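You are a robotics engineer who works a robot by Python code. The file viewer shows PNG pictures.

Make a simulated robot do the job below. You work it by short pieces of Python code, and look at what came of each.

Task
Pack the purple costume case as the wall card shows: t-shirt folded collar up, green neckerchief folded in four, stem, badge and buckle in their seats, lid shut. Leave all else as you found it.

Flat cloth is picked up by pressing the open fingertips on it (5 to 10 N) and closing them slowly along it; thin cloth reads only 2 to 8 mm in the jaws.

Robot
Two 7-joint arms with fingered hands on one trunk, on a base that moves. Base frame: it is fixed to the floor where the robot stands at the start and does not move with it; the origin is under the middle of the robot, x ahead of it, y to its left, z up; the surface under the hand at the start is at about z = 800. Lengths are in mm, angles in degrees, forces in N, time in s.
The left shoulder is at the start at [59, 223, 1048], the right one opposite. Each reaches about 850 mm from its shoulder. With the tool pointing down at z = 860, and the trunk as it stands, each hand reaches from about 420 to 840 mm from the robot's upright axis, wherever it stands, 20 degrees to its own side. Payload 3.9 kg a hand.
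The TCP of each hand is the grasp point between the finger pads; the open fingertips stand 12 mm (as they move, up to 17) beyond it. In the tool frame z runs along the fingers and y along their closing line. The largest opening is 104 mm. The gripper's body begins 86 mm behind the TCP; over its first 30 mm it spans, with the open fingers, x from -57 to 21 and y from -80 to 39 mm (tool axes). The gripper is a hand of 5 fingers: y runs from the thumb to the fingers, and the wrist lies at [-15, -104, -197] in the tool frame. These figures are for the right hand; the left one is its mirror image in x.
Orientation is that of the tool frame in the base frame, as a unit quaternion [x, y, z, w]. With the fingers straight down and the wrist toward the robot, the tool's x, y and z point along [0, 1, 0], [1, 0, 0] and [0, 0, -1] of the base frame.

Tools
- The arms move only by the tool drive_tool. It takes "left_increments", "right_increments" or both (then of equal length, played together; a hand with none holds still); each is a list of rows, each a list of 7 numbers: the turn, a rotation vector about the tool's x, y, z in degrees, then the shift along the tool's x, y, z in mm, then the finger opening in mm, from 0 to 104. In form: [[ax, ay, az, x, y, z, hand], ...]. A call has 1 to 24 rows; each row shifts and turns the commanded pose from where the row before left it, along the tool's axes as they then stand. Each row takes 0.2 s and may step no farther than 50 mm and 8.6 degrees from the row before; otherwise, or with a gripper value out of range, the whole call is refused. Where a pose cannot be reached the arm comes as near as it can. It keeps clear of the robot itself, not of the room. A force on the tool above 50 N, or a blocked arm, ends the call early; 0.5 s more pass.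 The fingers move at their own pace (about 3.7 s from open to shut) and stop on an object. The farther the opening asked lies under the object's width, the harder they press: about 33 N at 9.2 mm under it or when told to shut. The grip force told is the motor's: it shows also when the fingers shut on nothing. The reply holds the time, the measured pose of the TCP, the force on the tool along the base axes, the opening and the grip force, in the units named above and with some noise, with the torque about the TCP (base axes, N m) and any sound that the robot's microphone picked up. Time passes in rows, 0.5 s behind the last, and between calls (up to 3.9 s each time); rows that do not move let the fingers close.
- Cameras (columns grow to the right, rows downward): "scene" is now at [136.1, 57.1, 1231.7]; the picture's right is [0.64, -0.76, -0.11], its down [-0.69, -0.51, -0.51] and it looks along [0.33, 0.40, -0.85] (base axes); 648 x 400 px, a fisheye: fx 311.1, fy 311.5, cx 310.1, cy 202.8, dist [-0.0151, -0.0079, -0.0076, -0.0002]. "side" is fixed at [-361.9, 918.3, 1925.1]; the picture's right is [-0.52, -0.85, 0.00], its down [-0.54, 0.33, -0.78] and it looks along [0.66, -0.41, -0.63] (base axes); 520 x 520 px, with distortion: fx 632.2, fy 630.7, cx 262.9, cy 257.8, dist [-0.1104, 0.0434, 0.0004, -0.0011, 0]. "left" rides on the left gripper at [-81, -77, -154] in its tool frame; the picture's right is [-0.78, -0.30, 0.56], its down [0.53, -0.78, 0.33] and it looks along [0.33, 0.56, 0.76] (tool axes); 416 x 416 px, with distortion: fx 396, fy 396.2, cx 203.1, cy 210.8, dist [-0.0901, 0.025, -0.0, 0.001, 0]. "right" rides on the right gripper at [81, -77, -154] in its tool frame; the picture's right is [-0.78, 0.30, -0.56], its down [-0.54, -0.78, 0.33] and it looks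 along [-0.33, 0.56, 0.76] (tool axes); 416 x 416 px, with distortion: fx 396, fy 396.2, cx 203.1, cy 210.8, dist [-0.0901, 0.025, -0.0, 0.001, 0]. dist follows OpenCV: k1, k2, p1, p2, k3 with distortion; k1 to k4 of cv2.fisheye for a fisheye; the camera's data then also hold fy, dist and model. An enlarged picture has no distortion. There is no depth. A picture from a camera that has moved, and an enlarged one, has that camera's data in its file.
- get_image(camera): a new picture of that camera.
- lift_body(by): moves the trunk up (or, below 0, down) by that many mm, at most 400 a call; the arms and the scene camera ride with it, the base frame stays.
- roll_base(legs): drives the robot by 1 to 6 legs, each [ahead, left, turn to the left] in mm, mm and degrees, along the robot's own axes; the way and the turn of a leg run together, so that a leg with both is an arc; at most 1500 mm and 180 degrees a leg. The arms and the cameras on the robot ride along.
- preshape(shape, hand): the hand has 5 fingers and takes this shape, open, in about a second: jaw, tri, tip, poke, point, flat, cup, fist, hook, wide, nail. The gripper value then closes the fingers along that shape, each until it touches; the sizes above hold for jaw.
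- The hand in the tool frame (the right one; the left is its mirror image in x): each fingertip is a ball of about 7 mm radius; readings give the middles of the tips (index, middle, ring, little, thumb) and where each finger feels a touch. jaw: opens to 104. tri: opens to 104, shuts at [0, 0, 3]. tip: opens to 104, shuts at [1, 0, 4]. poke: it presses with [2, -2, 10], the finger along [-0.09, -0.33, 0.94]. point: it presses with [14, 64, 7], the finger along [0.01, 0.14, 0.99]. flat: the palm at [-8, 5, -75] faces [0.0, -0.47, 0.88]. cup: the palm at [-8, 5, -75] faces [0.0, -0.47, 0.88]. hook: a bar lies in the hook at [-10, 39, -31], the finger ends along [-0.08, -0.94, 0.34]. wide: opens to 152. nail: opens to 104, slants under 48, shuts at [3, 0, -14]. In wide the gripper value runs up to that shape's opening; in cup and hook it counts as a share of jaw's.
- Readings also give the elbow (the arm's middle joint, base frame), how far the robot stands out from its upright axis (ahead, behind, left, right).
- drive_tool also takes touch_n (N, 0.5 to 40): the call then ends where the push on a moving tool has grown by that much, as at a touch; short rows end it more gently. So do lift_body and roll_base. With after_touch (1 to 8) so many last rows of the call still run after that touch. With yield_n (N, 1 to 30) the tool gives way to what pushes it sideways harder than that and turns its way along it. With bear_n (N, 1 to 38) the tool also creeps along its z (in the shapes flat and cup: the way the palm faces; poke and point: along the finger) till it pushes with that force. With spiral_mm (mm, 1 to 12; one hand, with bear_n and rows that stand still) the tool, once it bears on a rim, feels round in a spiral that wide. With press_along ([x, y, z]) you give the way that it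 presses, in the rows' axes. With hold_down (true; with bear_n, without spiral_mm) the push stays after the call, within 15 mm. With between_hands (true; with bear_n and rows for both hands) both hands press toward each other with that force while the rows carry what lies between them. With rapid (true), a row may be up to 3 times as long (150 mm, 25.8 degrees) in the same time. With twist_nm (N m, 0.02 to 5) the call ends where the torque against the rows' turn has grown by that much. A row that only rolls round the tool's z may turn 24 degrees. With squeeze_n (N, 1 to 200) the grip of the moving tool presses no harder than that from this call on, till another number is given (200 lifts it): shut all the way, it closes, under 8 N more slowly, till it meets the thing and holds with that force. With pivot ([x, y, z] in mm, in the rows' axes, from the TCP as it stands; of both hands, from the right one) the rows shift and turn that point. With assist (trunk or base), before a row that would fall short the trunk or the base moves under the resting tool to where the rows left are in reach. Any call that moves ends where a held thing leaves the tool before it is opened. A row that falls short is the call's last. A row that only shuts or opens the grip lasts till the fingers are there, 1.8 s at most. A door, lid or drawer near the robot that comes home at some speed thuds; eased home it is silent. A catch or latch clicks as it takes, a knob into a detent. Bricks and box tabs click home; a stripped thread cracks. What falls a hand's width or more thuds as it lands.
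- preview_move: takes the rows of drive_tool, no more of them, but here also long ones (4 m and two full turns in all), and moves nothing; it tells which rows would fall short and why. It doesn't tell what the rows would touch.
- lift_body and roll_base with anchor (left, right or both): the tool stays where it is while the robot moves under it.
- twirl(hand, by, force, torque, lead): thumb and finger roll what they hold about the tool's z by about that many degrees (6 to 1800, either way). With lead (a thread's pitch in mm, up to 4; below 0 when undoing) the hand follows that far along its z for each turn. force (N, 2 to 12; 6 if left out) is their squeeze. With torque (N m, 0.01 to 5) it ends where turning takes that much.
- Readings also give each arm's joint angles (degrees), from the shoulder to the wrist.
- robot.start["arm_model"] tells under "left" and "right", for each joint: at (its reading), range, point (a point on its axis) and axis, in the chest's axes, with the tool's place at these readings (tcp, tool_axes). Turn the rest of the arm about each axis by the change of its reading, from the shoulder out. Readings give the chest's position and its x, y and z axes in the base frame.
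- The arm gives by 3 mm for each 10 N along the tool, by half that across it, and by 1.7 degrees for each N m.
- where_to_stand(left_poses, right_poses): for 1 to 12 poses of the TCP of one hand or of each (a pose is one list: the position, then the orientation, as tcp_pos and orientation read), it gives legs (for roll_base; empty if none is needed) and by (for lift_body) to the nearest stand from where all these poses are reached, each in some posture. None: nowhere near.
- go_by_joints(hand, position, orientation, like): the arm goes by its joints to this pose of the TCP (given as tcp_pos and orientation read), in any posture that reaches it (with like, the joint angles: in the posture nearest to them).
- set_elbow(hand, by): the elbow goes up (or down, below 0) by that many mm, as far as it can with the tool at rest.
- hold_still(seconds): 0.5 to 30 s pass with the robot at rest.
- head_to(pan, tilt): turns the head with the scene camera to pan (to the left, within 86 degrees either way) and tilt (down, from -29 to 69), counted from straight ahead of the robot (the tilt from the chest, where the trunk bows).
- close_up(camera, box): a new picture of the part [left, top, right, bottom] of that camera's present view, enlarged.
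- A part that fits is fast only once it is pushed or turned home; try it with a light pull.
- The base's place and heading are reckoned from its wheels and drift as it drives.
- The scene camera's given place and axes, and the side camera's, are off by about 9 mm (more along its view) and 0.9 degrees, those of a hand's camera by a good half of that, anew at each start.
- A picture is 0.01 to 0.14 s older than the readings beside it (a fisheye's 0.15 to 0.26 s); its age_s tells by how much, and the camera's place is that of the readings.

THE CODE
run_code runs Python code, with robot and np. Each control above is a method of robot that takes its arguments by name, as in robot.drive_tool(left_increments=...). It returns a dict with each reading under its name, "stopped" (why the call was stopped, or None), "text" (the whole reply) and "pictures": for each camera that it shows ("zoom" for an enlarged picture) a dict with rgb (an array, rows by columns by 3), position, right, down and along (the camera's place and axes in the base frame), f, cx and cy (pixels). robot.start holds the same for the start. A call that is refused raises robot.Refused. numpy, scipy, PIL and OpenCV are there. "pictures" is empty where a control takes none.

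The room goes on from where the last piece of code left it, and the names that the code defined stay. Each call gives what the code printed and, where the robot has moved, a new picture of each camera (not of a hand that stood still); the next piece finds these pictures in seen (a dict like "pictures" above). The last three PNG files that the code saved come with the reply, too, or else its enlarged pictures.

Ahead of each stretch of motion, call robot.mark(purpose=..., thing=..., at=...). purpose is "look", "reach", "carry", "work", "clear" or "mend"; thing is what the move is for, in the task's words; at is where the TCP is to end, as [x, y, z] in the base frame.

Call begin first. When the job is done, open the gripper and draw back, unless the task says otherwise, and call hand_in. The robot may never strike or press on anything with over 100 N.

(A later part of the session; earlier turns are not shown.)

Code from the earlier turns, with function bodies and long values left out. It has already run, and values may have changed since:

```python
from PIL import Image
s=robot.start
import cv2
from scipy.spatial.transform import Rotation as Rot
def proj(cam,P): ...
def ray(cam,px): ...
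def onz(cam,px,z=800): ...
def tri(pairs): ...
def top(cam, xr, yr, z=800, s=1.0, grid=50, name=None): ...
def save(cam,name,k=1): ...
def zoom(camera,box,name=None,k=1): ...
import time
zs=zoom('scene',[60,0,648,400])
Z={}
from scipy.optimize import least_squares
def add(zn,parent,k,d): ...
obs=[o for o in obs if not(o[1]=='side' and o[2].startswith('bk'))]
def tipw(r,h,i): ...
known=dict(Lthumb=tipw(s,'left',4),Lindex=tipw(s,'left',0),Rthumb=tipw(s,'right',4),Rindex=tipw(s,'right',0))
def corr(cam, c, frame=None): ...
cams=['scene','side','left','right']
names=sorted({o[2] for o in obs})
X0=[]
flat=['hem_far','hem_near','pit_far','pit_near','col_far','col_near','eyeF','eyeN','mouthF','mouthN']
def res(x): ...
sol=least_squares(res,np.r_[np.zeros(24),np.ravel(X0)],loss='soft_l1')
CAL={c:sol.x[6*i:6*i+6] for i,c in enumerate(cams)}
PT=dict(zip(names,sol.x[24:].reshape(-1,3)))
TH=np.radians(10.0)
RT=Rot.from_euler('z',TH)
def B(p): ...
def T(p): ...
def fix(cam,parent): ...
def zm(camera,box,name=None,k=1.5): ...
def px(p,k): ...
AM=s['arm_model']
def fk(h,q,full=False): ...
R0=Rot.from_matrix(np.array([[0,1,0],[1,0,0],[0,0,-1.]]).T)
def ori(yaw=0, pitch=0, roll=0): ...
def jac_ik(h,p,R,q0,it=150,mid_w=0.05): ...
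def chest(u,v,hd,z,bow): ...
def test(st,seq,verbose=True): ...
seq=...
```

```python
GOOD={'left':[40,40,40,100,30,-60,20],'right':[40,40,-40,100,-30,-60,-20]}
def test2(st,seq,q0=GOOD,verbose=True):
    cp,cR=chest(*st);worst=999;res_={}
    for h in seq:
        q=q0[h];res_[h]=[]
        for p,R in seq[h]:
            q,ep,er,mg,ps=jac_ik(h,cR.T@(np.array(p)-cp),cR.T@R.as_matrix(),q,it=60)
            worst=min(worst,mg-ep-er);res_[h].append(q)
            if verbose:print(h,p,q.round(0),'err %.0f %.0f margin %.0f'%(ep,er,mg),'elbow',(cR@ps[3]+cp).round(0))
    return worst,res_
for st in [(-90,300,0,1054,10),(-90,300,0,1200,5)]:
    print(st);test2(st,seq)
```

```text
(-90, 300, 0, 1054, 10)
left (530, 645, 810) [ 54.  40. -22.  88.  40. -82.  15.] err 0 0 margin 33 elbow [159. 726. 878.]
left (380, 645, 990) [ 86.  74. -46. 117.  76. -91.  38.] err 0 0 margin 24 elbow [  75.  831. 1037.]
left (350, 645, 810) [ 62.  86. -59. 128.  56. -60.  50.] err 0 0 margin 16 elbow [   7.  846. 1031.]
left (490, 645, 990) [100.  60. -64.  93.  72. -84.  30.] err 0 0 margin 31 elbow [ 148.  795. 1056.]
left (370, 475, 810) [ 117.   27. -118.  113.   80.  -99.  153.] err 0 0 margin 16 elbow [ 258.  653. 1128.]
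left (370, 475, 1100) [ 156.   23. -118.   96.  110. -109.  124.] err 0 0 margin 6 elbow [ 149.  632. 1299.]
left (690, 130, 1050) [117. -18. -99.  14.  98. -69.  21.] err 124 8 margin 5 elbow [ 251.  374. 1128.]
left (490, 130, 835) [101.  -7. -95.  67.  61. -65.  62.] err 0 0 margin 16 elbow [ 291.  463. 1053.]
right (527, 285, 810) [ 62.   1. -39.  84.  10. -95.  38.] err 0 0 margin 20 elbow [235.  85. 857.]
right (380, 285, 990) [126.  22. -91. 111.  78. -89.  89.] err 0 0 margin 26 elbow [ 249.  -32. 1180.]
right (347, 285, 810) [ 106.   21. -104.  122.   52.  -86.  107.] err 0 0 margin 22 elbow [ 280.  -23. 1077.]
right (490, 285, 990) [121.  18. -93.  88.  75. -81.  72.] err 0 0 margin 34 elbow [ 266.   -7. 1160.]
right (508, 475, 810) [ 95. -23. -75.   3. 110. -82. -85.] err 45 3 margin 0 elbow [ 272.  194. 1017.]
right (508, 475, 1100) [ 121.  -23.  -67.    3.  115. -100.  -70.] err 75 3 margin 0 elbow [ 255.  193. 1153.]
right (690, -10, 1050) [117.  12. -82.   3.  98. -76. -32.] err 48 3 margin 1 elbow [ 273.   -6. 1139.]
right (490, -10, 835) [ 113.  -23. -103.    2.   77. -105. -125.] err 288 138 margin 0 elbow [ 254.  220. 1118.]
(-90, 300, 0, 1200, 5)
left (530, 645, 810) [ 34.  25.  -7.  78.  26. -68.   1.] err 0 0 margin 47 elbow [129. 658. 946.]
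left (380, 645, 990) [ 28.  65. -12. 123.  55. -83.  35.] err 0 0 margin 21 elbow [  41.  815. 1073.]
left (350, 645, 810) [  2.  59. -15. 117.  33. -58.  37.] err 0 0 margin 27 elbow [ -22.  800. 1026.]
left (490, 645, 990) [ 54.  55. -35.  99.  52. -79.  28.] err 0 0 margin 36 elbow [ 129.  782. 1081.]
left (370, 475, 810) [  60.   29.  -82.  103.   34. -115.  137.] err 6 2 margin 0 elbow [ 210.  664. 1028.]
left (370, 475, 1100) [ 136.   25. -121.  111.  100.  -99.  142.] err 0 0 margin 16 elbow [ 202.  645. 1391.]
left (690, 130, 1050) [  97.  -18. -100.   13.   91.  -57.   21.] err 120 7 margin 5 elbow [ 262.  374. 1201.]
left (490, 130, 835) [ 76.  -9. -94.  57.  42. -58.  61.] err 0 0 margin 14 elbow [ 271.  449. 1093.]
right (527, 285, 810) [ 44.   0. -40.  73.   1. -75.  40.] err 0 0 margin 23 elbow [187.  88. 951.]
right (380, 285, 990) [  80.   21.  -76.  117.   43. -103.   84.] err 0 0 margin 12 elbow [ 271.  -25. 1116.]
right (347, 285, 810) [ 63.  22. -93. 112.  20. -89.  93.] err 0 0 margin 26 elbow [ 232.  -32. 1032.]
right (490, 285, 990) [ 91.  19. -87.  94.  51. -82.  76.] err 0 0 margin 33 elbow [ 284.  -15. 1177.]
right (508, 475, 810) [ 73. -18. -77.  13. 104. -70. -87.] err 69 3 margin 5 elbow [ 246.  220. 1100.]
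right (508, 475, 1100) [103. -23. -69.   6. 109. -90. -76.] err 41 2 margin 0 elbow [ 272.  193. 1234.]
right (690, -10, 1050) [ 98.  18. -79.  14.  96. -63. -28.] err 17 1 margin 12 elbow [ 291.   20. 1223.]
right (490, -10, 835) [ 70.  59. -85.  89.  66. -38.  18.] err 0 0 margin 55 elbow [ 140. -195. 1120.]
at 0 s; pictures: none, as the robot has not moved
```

```python
zsT=fix(zs,'scene')
for p in [(30,750),(190,590),(340,418),(0,850)]:print(p,onz(zsT,px(p,1.5),0))
seq12={'left':[((530,645,810),ori()),((380,645,990),ori()),((350,645,810),ori()),((490,645,990),ori())],
     'right':[((527,285,810),ori()),((380,285,990),ori()),((347,285,810),ori()),((490,285,990),ori())]}
for st in [(-110,465,0,1200,5),(-140,465,0,1200,5),(-110,465,0,1150,7)]:
    print(st);test2(st,seq12)
seq3={'left':[((370,472,810),ori(70)),((370,472,1080),ori(70))],'right':[((508,472,810),ori(110)),((508,472,1080),ori(110))]}
for st in [(-20,200,45,1200,5),(0,100,45,1200,5),(0,120,60,1200,5),(0,50,55,1200,5)]:
    print(st);test2(st,seq3)
```

```text
(30, 750) [-1379.4  1777.5     0. ]
(190, 590) [-638.4 1813.9    0. ]
(340, 418) [ 801.9 2097.4    0. ]
(0, 850) [-1504.8  1476.7     0. ]
(-110, 465, 0, 1200, 5)
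left (530, 645, 810) [ 39.  11. -21.  78.  10. -71.  18.] err 0 0 margin 34 elbow [142. 744. 939.]
left (380, 645, 990) [ 61.  46. -51. 125.  43. -96.  59.] err 0 0 margin 19 elbow [ 151.  912. 1073.]
left (350, 645, 810) [ 41.  49. -64. 119.  19. -74.  67.] err 0 0 margin 25 elbow [  90.  920. 1017.]
left (490, 645, 990) [ 76.  41. -66. 100.  48. -81.  53.] err 0 0 margin 34 elbow [ 196.  887. 1121.]
right (527, 285, 810) [ 38.  10. -18.  79.   8. -72.  17.] err 0 0 margin 33 elbow [139. 192. 933.]
right (380, 285, 990) [ 60.  45. -51. 125.  42. -97.  59.] err 0 0 margin 18 elbow [ 155.   19. 1067.]
right (347, 285, 810) [ 40.  48. -64. 120.  18. -75.  67.] err 0 0 margin 24 elbow [  90.    8. 1012.]
right (490, 285, 990) [ 76.  40. -66. 100.  48. -81.  53.] err 0 0 margin 34 elbow [ 199.   41. 1119.]
(-140, 465, 0, 1200, 5)
left (530, 645, 810) [ 44.  10. -21.  69.  11. -67.  17.] err 0 0 margin 33 elbow [136. 736. 957.]
left (380, 645, 990) [ 59.  42. -47. 118.  41. -95.  53.] err 0 0 margin 20 elbow [ 131.  894. 1060.]
left (350, 645, 810) [ 40.  45. -59. 114.  21. -73.  61.] err 0 0 margin 30 elbow [  67.  905. 1004.]
left (490, 645, 990) [ 75.  37. -62.  92.  46. -80.  47.] err 0 0 margin 35 elbow [ 178.  867. 1111.]
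right (527, 285, 810) [ 43.   8. -19.  70.   9. -68.  16.] err 0 0 margin 31 elbow [133. 199. 951.]
right (380, 285, 990) [ 58.  40. -46. 118.  40. -97.  53.] err 0 0 margin 18 elbow [ 134.   39. 1051.]
right (347, 285, 810) [ 39.  44. -58. 114.  20. -75.  60.] err 0 0 margin 30 elbow [ 65.  24. 997.]
right (490, 285, 990) [ 74.  36. -61.  92.  46. -81.  47.] err 0 0 margin 34 elbow [ 180.   62. 1108.]
(-110, 465, 0, 1150, 7)
left (530, 645, 810) [ 45.  15. -23.  83.  14. -78.  21.] err 0 0 margin 37 elbow [158. 761. 905.]
left (380, 645, 990) [ 83.  51. -65. 124.  56. -92.  66.] err 0 0 margin 20 elbow [ 164.  928. 1101.]
left (350, 645, 810) [ 62.  53. -78. 125.  28. -76.  75.] err 0 0 margin 19 elbow [ 124.  937. 1029.]
left (490, 645, 990) [ 93.  43. -77.  99.  58. -79.  56.] err 0 0 margin 36 elbow [ 201.  894. 1132.]
right (527, 285, 810) [ 43.  10. -18.  84.   9. -80.  16.] err 0 0 margin 33 elbow [153. 190. 893.]
right (380, 285, 990) [ 83.  50. -65. 124.  55. -93.  66.] err 0 0 margin 20 elbow [ 169.    1. 1097.]
right (347, 285, 810) [ 62.  53. -79. 125.  28. -77.  76.] err 0 0 margin 19 elbow [ 126.   -9. 1026.]
right (490, 285, 990) [ 93.  42. -77.  99.  58. -80.  56.] err 0 0 margin 35 elbow [ 204.   34. 1132.]
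(-20, 200, 45, 1200, 5)
left (370, 472, 810) [  32.  -13.  -54.   85.  -22. -102.   73.] err 0 0 margin 10 elbow [ 37. 444. 922.]
left (370, 472, 1080) [  53.  -23.  -34.   95.  -41. -115.   38.] err 107 16 margin 0 elbow [ 127.  464. 1010.]
right (508, 472, 810) [ 44.  31. -36.  78.  70. -70. -45.] err 0 0 margin 45 elbow [430. 105. 984.]
right (508, 472, 1080) [ 81.  42. -53.  87.  93. -83. -24.] err 0 0 margin 32 elbow [ 504.  111. 1145.]
(0, 100, 45, 1200, 5)
left (370, 472, 810) [ 32.  -6. -42.  88. -20. -96.  62.] err 0 0 margin 17 elbow [ 32. 378. 915.]
left (370, 472, 1080) [  54.  -23.  -22.   97.  -38. -115.   30.] err 49 9 margin 0 elbow [ 150.  371. 1017.]
right (508, 472, 810) [ 53.  15. -37.  60.  62. -69. -47.] err 0 0 margin 38 elbow [427. 106. 994.]
right (508, 472, 1080) [ 84.  24. -52.  70.  83. -83. -25.] err 0 0 margin 32 elbow [ 499.  111. 1148.]
(0, 120, 60, 1200, 5)
left (370, 472, 810) [ 46. -13. -67.  74.  -3. -93.  75.] err 0 0 margin 10 elbow [ 23. 420. 964.]
left (370, 472, 1080) [114.  -8. -95.  83.  73. -91. 101.] err 0 0 margin 15 elbow [  49.  511. 1300.]
right (508, 472, 810) [ 36.  39. -28.  83.  68. -67. -37.] err 0 0 margin 48 elbow [472.  89. 983.]
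right (508, 472, 1080) [ 75.  52. -46.  91.  88. -83. -17.] err 0 0 margin 32 elbow [ 543.  110. 1138.]
(0, 50, 55, 1200, 5)
left (370, 472, 810) [ 45.  -7. -54.  74.  -6. -89.  67.] err 0 0 margin 16 elbow [ 21. 370. 957.]
left (370, 472, 1080) [105.   3. -88.  83.  62. -96.  92.] err 0 0 margin 19 elbow [  39.  489. 1251.]
right (508, 472, 810) [ 51.  21. -32.  60.  61. -68. -44.] err 0 0 margin 44 elbow [441. 100. 994.]
right (508, 472, 1080) [ 82.  31. -49.  70.  81. -84. -23.] err 0 0 margin 31 elbow [ 510.  111. 1144.]
at 0 s; pictures: none, as the robot has not moved
```

```python
from scipy.interpolate import CubicSpline,PchipInterpolator
from scipy.spatial.transform import Slerp
last=dict(s)
def upd(r):
    last.update({k:v for k,v in r.items() if k!='pictures'});return r
def pose(h): return T(last[h+'_tcp_pos']),RT.inv()*Rot.from_quat(last[h+'_orientation'])
def ypr(R):
    y,p,r=(R*R0.inv()).as_euler('ZYX',degrees=True);return np.array([y,-p,r])
def stance():
    x,y,hd=last['robot x, y, heading'];p=T([x,y,0]);return np.array([p[0],p[1],hd-10])
def show(hs=('left','right'),tips=False):
    print('t',last['time_s'],'stopped:',last.get('stopped'),'stance',stance())
    for h in hs:
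        p,R=pose(h)
        print(' ',h,p,'ypr',ypr(R),'w',last[h+'_grip_width'],'gf',last[h+'_gripper_force'],'F',T(last[h+'_contact_force']),'q',np.round(last[h+'_joint angles']),'elb',T(last[h+'_elbow']).round(0))
        if tips:print('   ',last[h+'_fingertips'])
def mark(purpose,thing,at): robot.mark(purpose=purpose,thing=thing,at=[round(float(a),1) for a in B(at)])
def leg_to(u,v,hd):
    c=stance();d=Rot.from_euler('z',-c[2],degrees=True).apply([u-c[0],v-c[1],0]);th=np.radians(hd-c[2])
    k=1 if abs(th)<1e-4 else (th/2)/np.sin(th/2)
    a=Rot.from_euler('z',-th/2).apply(d)*k
    return [float(a[0]),float(a[1]),float(hd-c[2])]
mark('reach','t-shirt',(528,645,860))
upd(robot.lift_body(by=160));show()
lg=leg_to(-130,465,0);print(lg)
upd(robot.roll_base(legs=[lg]));show()
r=upd(robot.head_to(pan=0,tilt=52));print(r['text'])
```

```text
t 2.6 stopped: None stance [ -0.4   1.3 -10.2]
  left [ 408.5  381.8 1196.1] ypr [-10.2  -0.    0.2] w 103.6 gf 0.1 F [ 0.   0.  -0.2] q [ -1.  83.  46. 117.  88. -98.  21.] elb [ 122.  537. 1190.]
  right [ 511.7    5.5 1130.1] ypr [-10.    0.2   0. ] w 103.6 gf 0.1 F [ 0.  -0.4 -0.2] q [ 108.    3.  -91.   83. -110.   86.  -99.] elb [ 285. -273. 1313.]
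[-170.55100589286343, 450.9512249927823, 10.2]
t 6.3 stopped: None stance [-133.1  464.     0.1]
  left [ 201.6  912.7 1196.8] ypr [-0.   0.1  0.1] w 103.6 gf 0.1 F [0.1 0.2 0.1] q [ -2.  83.  46. 116.  88. -98.  21.] elb [-107. 1013. 1190.]
  right [ 370.4  560.  1131.3] ypr [ 0.2  0.1 -0.1] w 103.6 gf 0.1 F [ 0.   0.1 -0.1] q [ 108.    3.  -91.   83. -110.   86.  -99.] elb [ 197.  246. 1313.]
time_s: 7.8
left_tcp_pos: [40.4, 933.4, 1196.9]
left_orientation: [0.643, 0.766, 0.001, -0.001]
left_contact_force: [0.0, 0.0, -0.3]
left_ft_torque: [-0.01, -0.03, 0.0]
left_grip_width: 103.6
left_gripper_force: 0.1
left_shape: jaw
left_fingertips: [[-6.7, 58.9, 3.1], [11.4, 59.1, 4.1], [28.1, 60.0, 0.6], [43.5, 57.4, -18.8], [-0.4, -58.7, 1.8]]
left_joint angles: [-1.4, 82.8, 45.9, 116.5, 87.7, -98.1, 21.1]
left_elbow: [-281.0, 979.0, 1190.0]
right_tcp_pos: [268.1, 615.3, 1131.3]
right_orientation: [0.641, 0.767, 0.001, 0.001]
right_contact_force: [-0.2, 0.0, 0.4]
right_ft_torque: [0.0, 0.01, 0.0]
right_grip_width: 103.6
right_gripper_force: 0.0
right_shape: jaw
right_fingertips: [[6.3, 58.1, 3.5], [-11.2, 58.7, 4.0], [-28.5, 58.5, -0.1], [-43.3, 56.4, -19.5], [0.4, -59.3, 1.2]]
right_joint angles: [107.8, 2.7, -91.0, 82.9, -109.7, 85.6, -98.8]
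right_elbow: [151.0, 276.0, 1313.0]
trunk travel left (down, up): [-332.0, 60.0]
robot x, y, heading: [-211.6, 433.8, 10.1]
stands out: [580.0, 350.0, 620.0, 280.0]
chest position: [-235.7, 431.9, 1217.5]
chest axes: [[0.9841, 0.177, -0.0148], [-0.1771, 0.9842, -0.0025], [0.0142, 0.0051, 0.9999]]
head pan, tilt: [-0.1, 51.9]
at 8 s; pictures: scene, right, left, side
```

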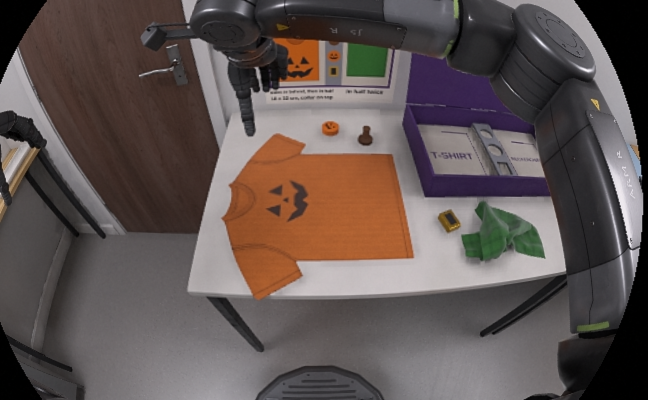

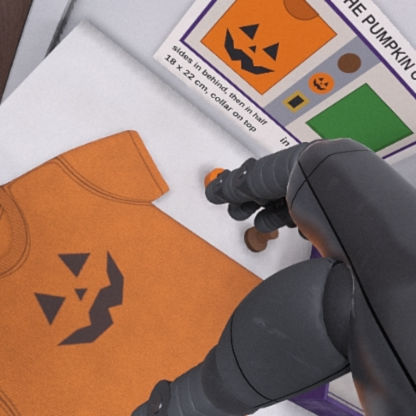

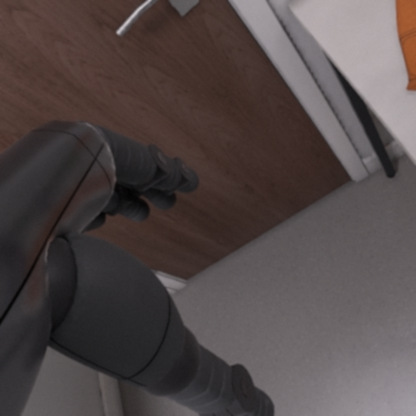

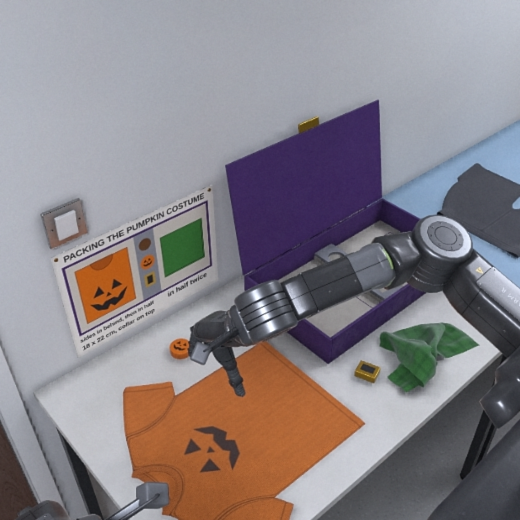

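```python
z1=zm('scene',[190,110,440,320])
top(z1,(150,800),(150,780),z=806,s=1.5,name='a.png')
top(fix(seen['right'],'right'),(150,800),(150,780),z=806,s=1.5,name='b.png')
z2=zm('scene',[440,180,570,290],'c.png')
```

```text
at 8 s; pictures: a.png, b.png, c.png
```

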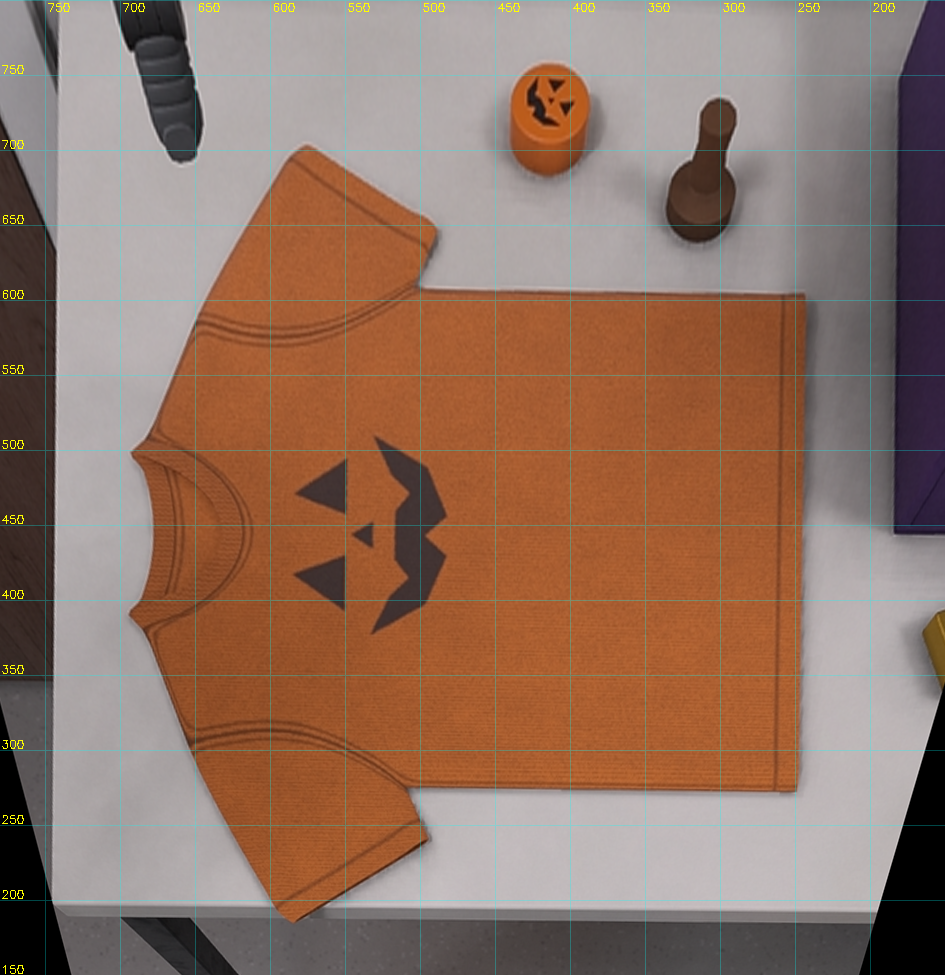

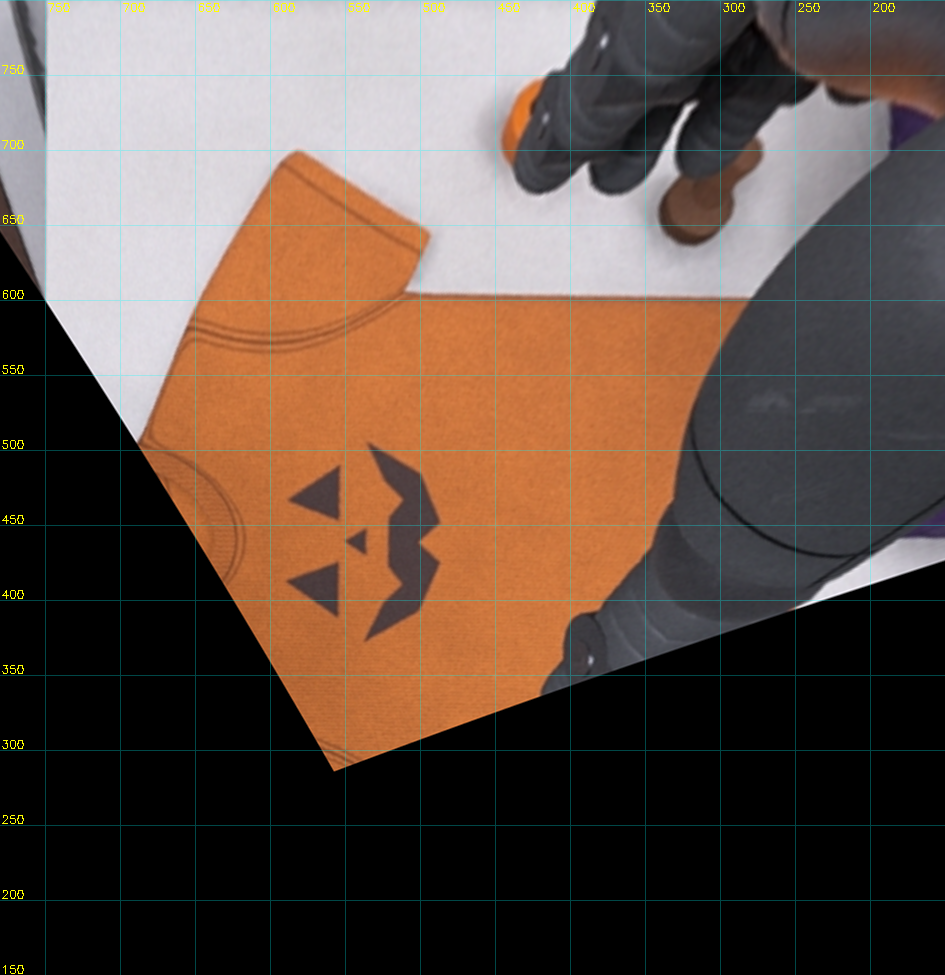

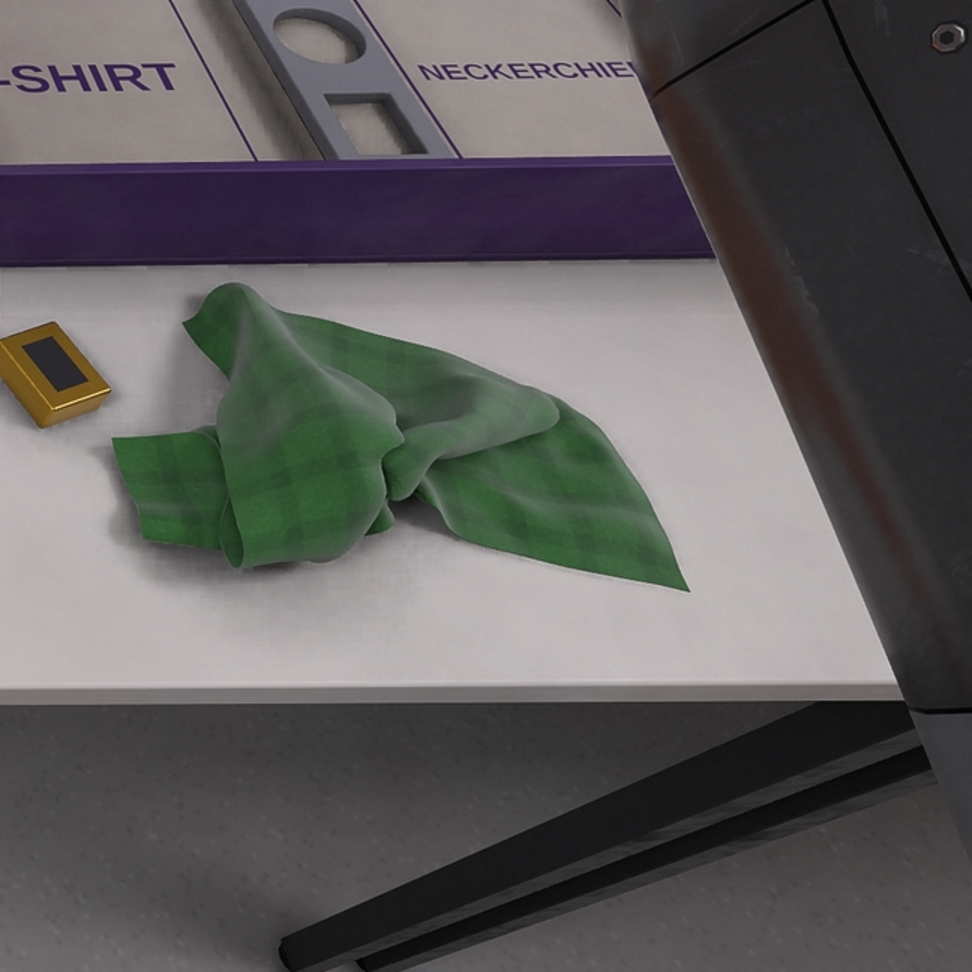

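```python
def chest_now():
    return T(last['chest position']),RT.inv().as_matrix()@np.array(last['chest axes']).T
def ikT(h,p,R,q0=None,it=80):
    cp,cR=chest_now()
    return jac_ik(h,cR.T@(np.array(p)-cp),cR.T@R.as_matrix(),last[h+'_joint angles'] if q0 is None else q0,it=it)
def fkT(h,q):
    cp,cR=chest_now();p,R,ps=fk(h,q,True);return cR@p+cp,Rot.from_matrix(cR@R),ps@cR.T+cp
for h in('left','right'):
    print(h,fkT(h,last[h+'_joint angles'])[0],pose(h)[0])
tg={'right':(500,300,950),'left':(500,655,950)};QL={}
for h in tg:
    q=ikT(h,tg[h],ori(),GOOD[h])[0];QL[h]=q;print(h,q)
    for t in np.linspace(0,1,9):
        p,R,ps=fkT(h,np.array(last[h+'_joint angles'])*(1-t)+q*t);print('  ',p.round(0),ypr(R).round(0),ps[3].round(0))
```

```text
left [ 200.6  909.5 1199.5] [ 201.9  912.2 1196.9]
right [ 369.6  557.2 1131.9] [ 370.9  559.4 1131.3]
right [ 49.2   9.5 -21.3  76.6  12.8 -84.1  18.4]
   [ 370.  557. 1132.] [0. 0. 0.] [ 196.  246. 1313.]
   [ 310.  670. 1155.] [  5. -20.  38.] [ 206.  241. 1275.]
   [ 286.  728. 1257.] [ 24. -40.  86.] [ 210.  236. 1237.]
   [ 332.  705. 1372.] [ 61. -43. 149.] [ 210.  230. 1197.]
   [ 435.  613. 1426.] [  84.  -22. -160.] [ 205.  224. 1159.]
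   [ 542.  491. 1379.] [  83.    8. -123.] [ 195.  217. 1120.]
   [ 601.  383. 1246.] [ 60.  29. -80.] [ 181.  210. 1083.]
   [ 583.  319. 1083.] [ 23.  26. -31.] [ 161.  203. 1048.]
   [500. 300. 950.] [-0. -0.  0.] [ 138.  195. 1016.]
left [ 51.6  17.2 -28.8  76.5  21.9 -81.4  22.3]
   [ 201.  910. 1199.] [0. 0. 0.] [-108. 1014. 1190.]
   [ 229.  941. 1158.] [ 7.  1. -6.] [ -99. 1006. 1143.]
   [ 262.  954. 1108.] [ 12.  -0. -11.] [ -79.  991. 1100.]
   [ 300.  946. 1054.] [ 15.  -3. -15.] [ -51.  969. 1064.]
   [ 342.  916. 1005.] [ 15.  -5. -16.] [ -17.  940. 1036.]
   [386. 867. 967.] [ 13.  -6. -15.] [  23.  906. 1018.]
   [429. 804. 944.] [ 10.  -6. -12.] [  63.  866. 1012.]
   [467. 731. 938.] [ 6. -4. -7.] [ 102.  822. 1016.]
   [500. 655. 950.] [ 0. -0. -0.] [ 136.  776. 1031.]
at 8 s; pictures: none, as the robot has not moved
```

```python
def sample(W,n=None,speed=40,rate=7.0,ease=True):
    # W: {hand:[(pos,Rot,grip),...]} waypoints after the present pose -> {hand:[(pos,Rot,grip)]*(n+1)}
    A={h:[(pose(h)[0],pose(h)[1],GR[h])]+[(np.array(p,float),R,g) for p,R,g in W[h]] for h in W}
    m=len(next(iter(A.values())));seg=[]
    for i in range(m-1):
        seg.append(max(max(np.linalg.norm(A[h][i+1][0]-A[h][i][0])/speed,np.degrees((A[h][i+1][1]*A[h][i][1].inv()).magnitude())/rate,0.3) for h in A))
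    tt=np.r_[0,np.cumsum(seg)]
    if n is None:n=max(1,int(np.ceil(tt[-1]*1.06+(1.5 if ease else 0))))
    w=np.ones(n)
    if ease and n>=4:w[0]=w[-1]=.45;w[1]=w[-2]=.82
    ts=np.r_[0,np.cumsum(w)]/w.sum()*tt[-1];ts[-1]=tt[-1];ts=np.clip(ts,0,tt[-1]);out={}
    for h in A:
        P=PchipInterpolator(tt,np.array([a[0] for a in A[h]]))(ts)
        Rs=Slerp(tt,Rot.concatenate([a[1] for a in A[h]]))(ts)
        G=np.interp(ts,tt,[a[2] for a in A[h]])
        out[h]=[(P[i],Rs[i],G[i]) for i in range(n+1)]
    return out
def torows(S):
    rows=[]
    for (p0,r0,g0),(p1,r1,g1) in zip(S[:-1],S[1:]):
        rows.append([float(x) for x in np.r_[np.degrees((r0.inv()*r1).as_rotvec()),r0.inv().apply(p1-p0),g1]])
    return rows
GR={'left':104.,'right':104.}
def plan(W,**k):
    S=sample(W,**k);return {h+'_increments':torows(S[h]) for h in S}
def prev(W,**k):
    a=plan(W,**k);n=len(next(iter(a.values())))
    if n>24:a=plan(W,n=24)
    r=robot.preview_move(**a);print(n,'rows:',r['text']);return r
def drive(a,**opt):
    n=len(next(iter(a.values())))
    nc=int(np.ceil(n/24));per=int(np.ceil(n/nc))
    for i in range(0,n,per):
        r=upd(robot.drive_tool(**{k:v[i:i+per] for k,v in a.items()},**opt))
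        for k,v in a.items():GR[k.split('_')[0]]=v[i:i+per][-1][6]
        if r['stopped']:print('STOPPED',r['stopped']);break
    return r
def go(W,n=None,speed=40,rate=7.0,ease=True,**opt):
    return drive(plan(W,n=n,speed=speed,rate=rate,ease=ease),**opt)
O=ori()
W={'left':[((480,670,920),O,50),((531,645,835),O,50)],'right':[((490,310,930),O,50),((527,278,835),O,50)]}
prev(W)
W2={'left':W['left']+[((531,645,810),O,50),((400,645,990),O,0),((531,645,810),O,0),((351,645,810),O,0),((490,645,990),O,0)],
    'right':W['right']+[((527,278,810),O,50),((400,278,990),O,0),((527,278,810),O,0),((347,278,810),O,0),((490,278,990),O,0)]}
prev(W2);
```

```text
17 rows: left hand would fall short: row 13, 14, 15, 16, 17 (row 13: joint 1, 2 at its end (1 is at the shoulder); short by 33.0 mm and 0.0 degrees; another posture of the arm reaches the last pose; with assist the robot looks for a place from which the rows are in reach)
left fingertips at the last pose, as now bent (base frame): [[469.0, 730.0, 834.0], [467.0, 747.0, 833.0], [465.0, 764.0, 837.0], [460.0, 778.0, 856.0], [353.0, 716.0, 835.0]]
right fingertips at the last pose, as now bent (base frame): [[526.0, 380.0, 833.0], [530.0, 364.0, 832.0], [533.0, 347.0, 836.0], [533.0, 332.0, 855.0], [412.0, 354.0, 834.0]]
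40 rows: left hand would fall short: row 8, 9, 10, 11, 12, 13, 15, 16, 17, 18, 19, 20, 21, 22, 23, 24 (row 8: joint 1, 2 at its end (1 is at the shoulder); short by 50.0 mm and 0.0 degrees; another posture of the arm reaches the last pose; with assist the robot looks for a place from which the rows are in reach)
left fingertips at the last pose, as now bent (base frame): [[429.0, 723.0, 989.0], [427.0, 740.0, 988.0], [425.0, 757.0, 992.0], [420.0, 771.0, 1011.0], [313.0, 709.0, 990.0]]
right fingertips at the last pose, as now bent (base frame): [[490.0, 374.0, 988.0], [493.0, 357.0, 987.0], [496.0, 340.0, 991.0], [497.0, 325.0, 1010.0], [375.0, 347.0, 989.0]]
at 8 s; pictures: scene, side
```

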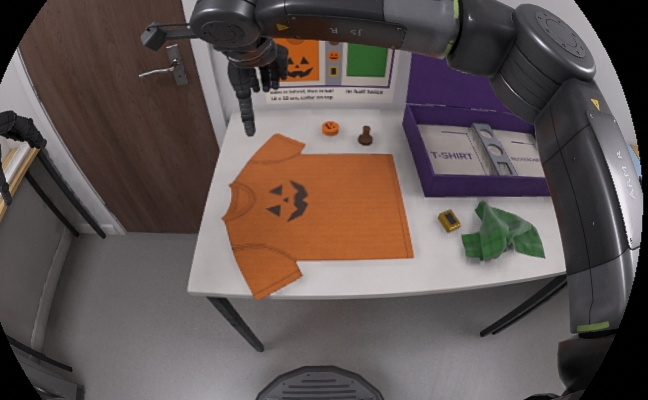

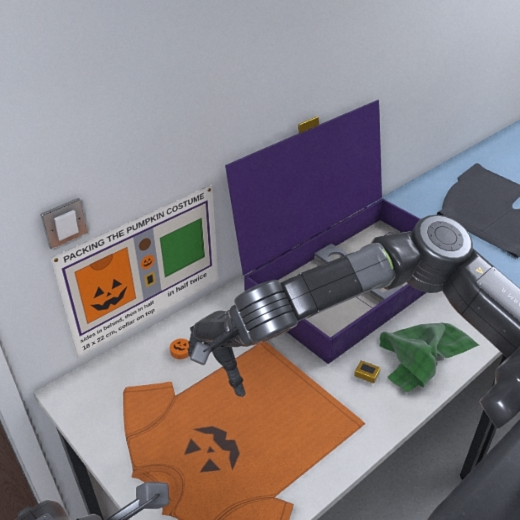

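```python
def gbj(h,p,R,like=None):
    k={} if like is None else dict(like=[float(x) for x in like])
    return upd(robot.go_by_joints(hand=h,position=[float(x) for x in B(p)],orientation=[float(x) for x in (RT*R).as_quat()],**k))
t0=time.time()
mark('reach','t-shirt',(528,275,835))
go({'right':[((500,310,940),O,62),((528,275,835),O,50)]});show(['right'],True)
mark('reach','t-shirt',(532,638,835))
gbj('left',(520,645,915),O,ikT('left',(520,645,915),O,GOOD['left'])[0]);show(['left'])
go({'left':[((532,638,835),O,50)]},n=8);show(['left'],True)
print(time.time()-t0)
```

```text
t 11.6 stopped: None stance [-133.1  464.     0.1]
  right [527.3 273.5 834.9] ypr [ 0.2  0.2 -0. ] w 50.4 gf 0.0 F [-0.1 -0.1  0.4] q [  78.   26. -102.   58. -122.   41. -127.] elb [ 178.  116. 1144.]
    [[5.8, 32.1, 4.5], [-10.7, 31.5, 3.7], [-26.8, 33.5, 0.8], [-42.2, 34.6, -12.1], [-0.3, -32.8, 3.3]]
t 15.3 stopped: None stance [-133.1  464.     0.1]
  left [520.1 645.1 914.7] ypr [-0.  -0.  -0.3] w 103.6 gf 0.0 F [0.1 0.2 0. ] q [ 50.  12. -26.  69.  18. -76.  19.] elb [ 138.  749. 1022.]
t 17.3 stopped: None stance [-133.1  464.     0.1]
  left [531.7 639.1 835.2] ypr [-0.1 -0.1  0.3] w 43.2 gf 0.1 F [ 0.3 -0.1 -0.4] q [ 48.   9. -27.  56.  15. -62.  18.] elb [ 133.  732. 1011.]
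    [[-5.8, 26.7, 2.9], [11.2, 31.2, 3.6], [26.2, 33.6, 0.5], [42.9, 34.2, -12.2], [-1.2, -24.4, 1.8]]
5.261668920516968
at 17 s; pictures: scene, right, left, side
```

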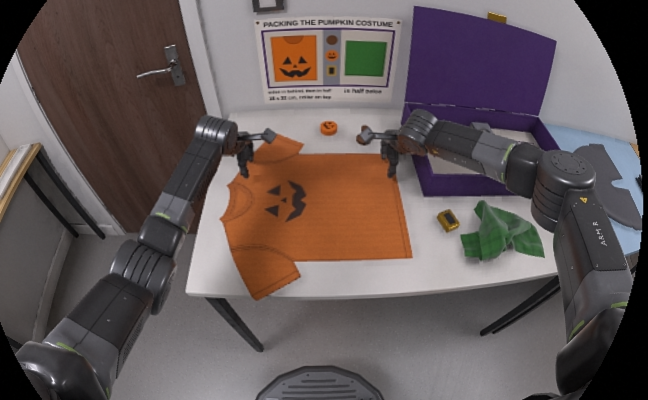

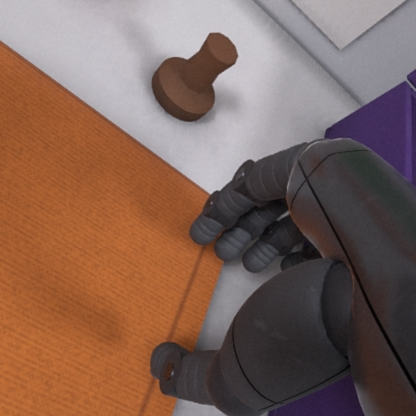

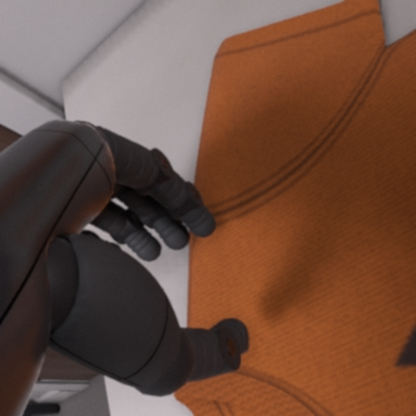

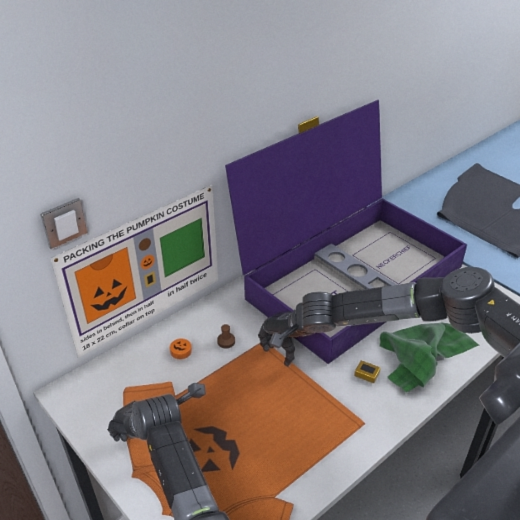

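```python
def dots(im,pts,xr,yr,s,col=(0,255,0)):
    for p in pts:cv2.circle(im,(int((yr[1]-p[1])*s),int((xr[1]-p[0])*s)),4,col,-1)
    return im
def tipsT(h):
    p,R=pose(h);return p+R.apply(np.array(last[h+'_fingertips']))
def handtop(h,xr,yr,z,s=2.5,cam=None):
    im=top(fix(seen[h] if cam is None else cam,h),xr,yr,z=z,s=s,grid=25 if s>2 else 50);return dots(im,tipsT(h),xr,yr,s)
Image.fromarray(np.hstack([handtop('left',(440,720),(520,720),806),handtop('right',(440,720),(200,400),806)])).save('a.png')
```

```text
at 17 s; pictures: a.png
```

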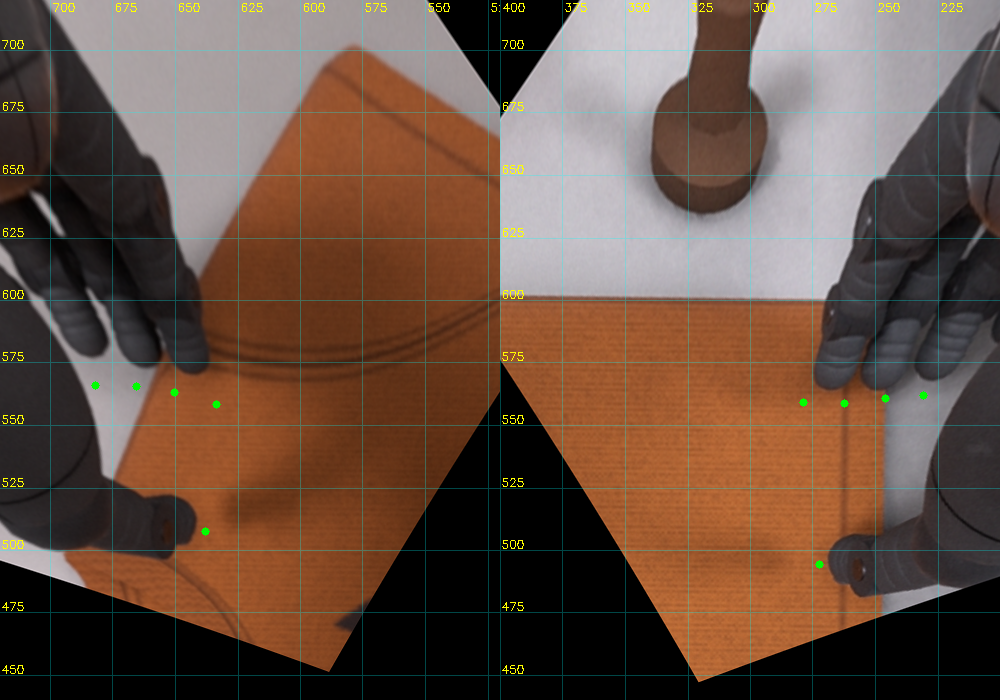

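```python
def still(hs,gs,**opt):
    return drive({h+'_increments':[[0,0,0,0,0,0,float(g)] for g in gs] for h in hs},**opt)
BOTH=('left','right')
mark('work','t-shirt',(528,275,812))
go({'left':[((532,639,819),O,50)],'right':[((527.5,275,819),O,50)]},n=3);show(tips=True)
r=still(BOTH,[50]*3,bear_n=7);show(tips=True);print(r['text'][:300])
r=still(BOTH,list(np.linspace(46,0,14))+[0,0,0],bear_n=7);show(tips=True)
print(r['text'])
```

```text
t 19.2 stopped: None stance [-133.1  464.     0.1]
  left [532.  638.8 818.6] ypr [-0.  -0.1  0.2] w 50.1 gf 0.0 F [ 0.3 -0.2 -0.1] q [ 48.   9. -27.  54.  14. -60.  18.] elb [ 131.  728. 1009.]
    [[-6.1, 31.7, 4.0], [10.7, 32.9, 4.0], [26.2, 33.6, 0.5], [42.9, 34.2, -12.2], [0.2, -32.9, 2.9]]
  right [526.6 276.7 819.2] ypr [-0.3  0.   0.2] w 50.4 gf 0.0 F [-0.2  0.   0.8] q [  76.   25. -102.   57. -124.   40. -125.] elb [ 178.  122. 1136.]
    [[5.8, 32.1, 4.5], [-10.7, 31.5, 3.7], [-26.8, 33.5, 0.8], [-42.2, 34.6, -12.1], [-0.3, -32.8, 3.3]]
t 20.3 stopped: None stance [-133.1  464.     0.1]
  left [532.3 638.4 813.1] ypr [-0.1  0.1  0.2] w 50.2 gf 0.0 F [-0.2  0.8  4.9] q [ 48.   8. -27.  52.  14. -58.  18.] elb [ 132.  726. 1009.]
    [[-6.1, 31.7, 4.0], [10.7, 32.9, 4.0], [26.2, 33.6, 0.5], [42.9, 34.2, -12.2], [0.2, -32.9, 2.9]]
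  right [527.1 276.4 813.6] ypr [-0.3  0.1  0.2] w 50.5 gf 0.1 F [ 0.3 -0.2  3.8] q [  76.   24. -102.   56. -124.   39. -126.] elb [ 178.  125. 1132.]
    [[5.8, 32.1, 4.5], [-10.7, 31.5, 3.7], [-26.8, 33.5, 0.8], [-42.2, 34.6, -12.1], [-0.3, -32.8, 3.3]]
time_s: 20.3
left_tcp_pos: [413.4, 721.1, 813.1]
left_orientation: [0.643, 0.765, 0.002, -0.001]
left_contact_force: [-0.3, 0.8, 4.9]
left_mean force: [0.2, 0.29, 1.77]
left_ft_torque: [0.02, -0.01, 0.01]
left_grip_width: 50.2
left_gripper_force: 0.0
left_shape: jaw
left_fingertips: [[-6.1, 31.7, 4.
t 26.3 stopped: None stance [-133.1  464.     0.1]
  left [532.6 636.8 812.6] ypr [ 0.1  0.5 -0.2] w 6.5 gf 33.3 F [-0.4 -1.8  7.5] q [ 48.   8. -27.  52.  14. -58.  18.] elb [ 132.  725. 1008.]
    [[-4.2, 11.6, 2.5], [10.4, 9.8, 2.2], [26.7, 6.6, -0.4], [43.0, 7.3, -12.2], [-1.3, -2.2, -1.2]]
  right [527.3 278.6 813.3] ypr [-0.2  0.4  0.3] w 4.5 gf 33.2 F [-0.   2.1  7.6] q [  75.   24. -102.   55. -124.   39. -126.] elb [ 179.  127. 1131.]
    [[7.8, 10.0, 4.0], [-11.9, 11.3, 4.0], [-26.4, 5.7, 0.0], [-42.3, 8.5, -12.2], [-0.6, 6.0, -3.8]]
time_s: 26.3
left_tcp_pos: [413.9, 719.6, 812.6]
left_orientation: [0.642, 0.767, 0.002, 0.004]
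left_contact_force: [-0.1, -1.8, 7.5]
left_mean force: [0.63, -0.35, 6.77]
left_ft_torque: [-0.01, -0.07, -0.02]
left_grip_width: 6.5
left_gripper_force: 33.3
left_shape: jaw
left_fingertips: [[-4.2, 11.6, 2.5], [10.4, 9.8, 2.2], [26.7, 6.6, -0.4], [43.0, 7.3, -12.2], [-1.3, -2.2, -1.2]]
left_joint angles: [48.0, 8.2, -27.3, 52.0, 14.1, -57.7, 18.5]
left_elbow: [4.0, 737.0, 1008.0]
right_tcp_pos: [470.9, 365.9, 813.3]
right_orientation: [0.644, 0.765, 0.004, 0.0]
right_contact_force: [-0.4, 2.1, 7.6]
right_mean force: [0.46, 0.0, 6.94]
right_ft_torque: [0.03, -0.09, 0.03]
right_grip_width: 4.5
right_gripper_force: 33.2
right_shape: jaw
right_fingertips: [[7.8, 10.0, 4.0], [-11.9, 11.3, 4.0], [-26.4, 5.7, 0.0], [-42.3, 8.5, -12.2], [-0.6, 6.0, -3.8]]
right_joint angles: [75.3, 23.9, -102.4, 55.3, -123.7, 38.7, -125.8]
right_elbow: [154.0, 156.0, 1131.0]
left joints allow a turn about the tool's z of: [40.0, -50.0]
right joints allow a turn about the tool's z of: [60.0, -10.0]
trunk travel left (down, up): [-332.0, 60.0]
robot x, y, heading: [-211.6, 433.8, 10.1]
stands out: [720.0, 350.0, 330.0, 410.0]
chest position: [-235.3, 428.8, 1216.9]
chest axes: [[0.9841, 0.1773, -0.0148], [-0.1773, 0.9842, 0.0001], [0.0146, 0.0025, 0.9999]]
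head pan, tilt: [-0.1, 51.9]
at 26 s; pictures: scene, right, left, side
```

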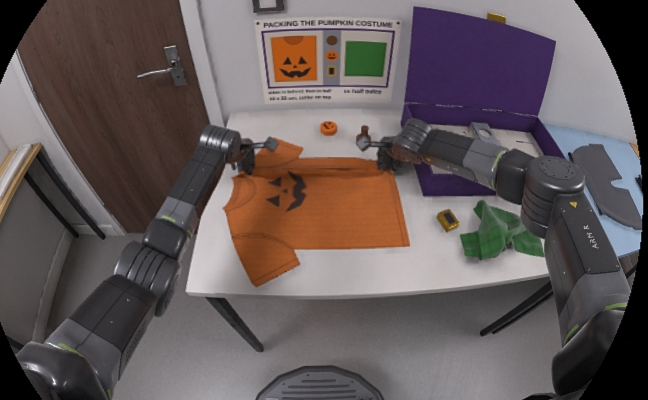

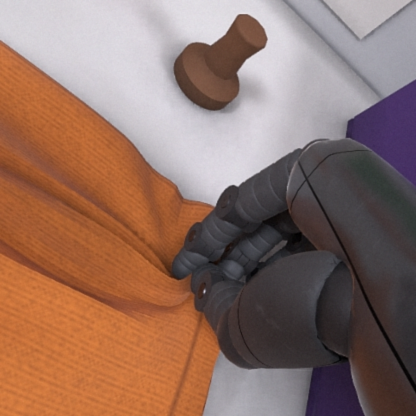

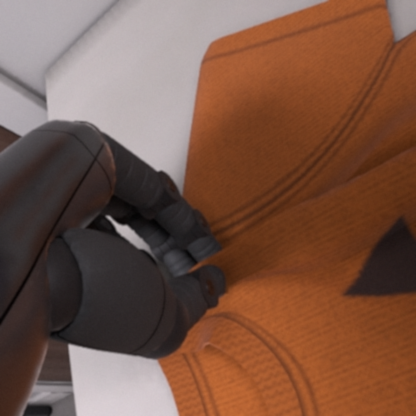

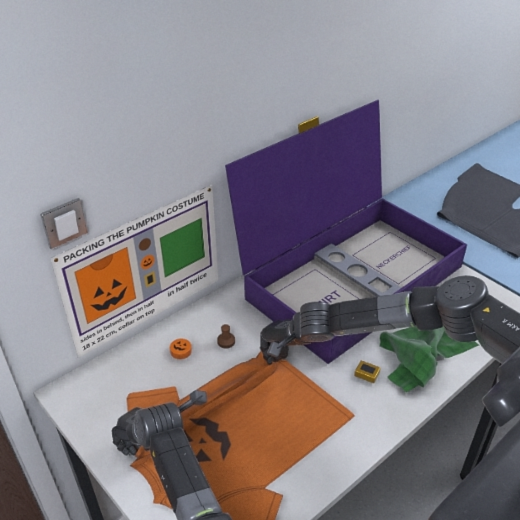

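```python
zm('left',[120,180,300,360],'a.png',2);zm('right',[110,170,290,350],'b.png',2)
z1=zm('scene',[190,110,440,320]);top(z1,(150,800),(150,780),z=805,s=1.5,name='c.png')
```

```text
at 26 s; pictures: a.png, b.png, c.png
```

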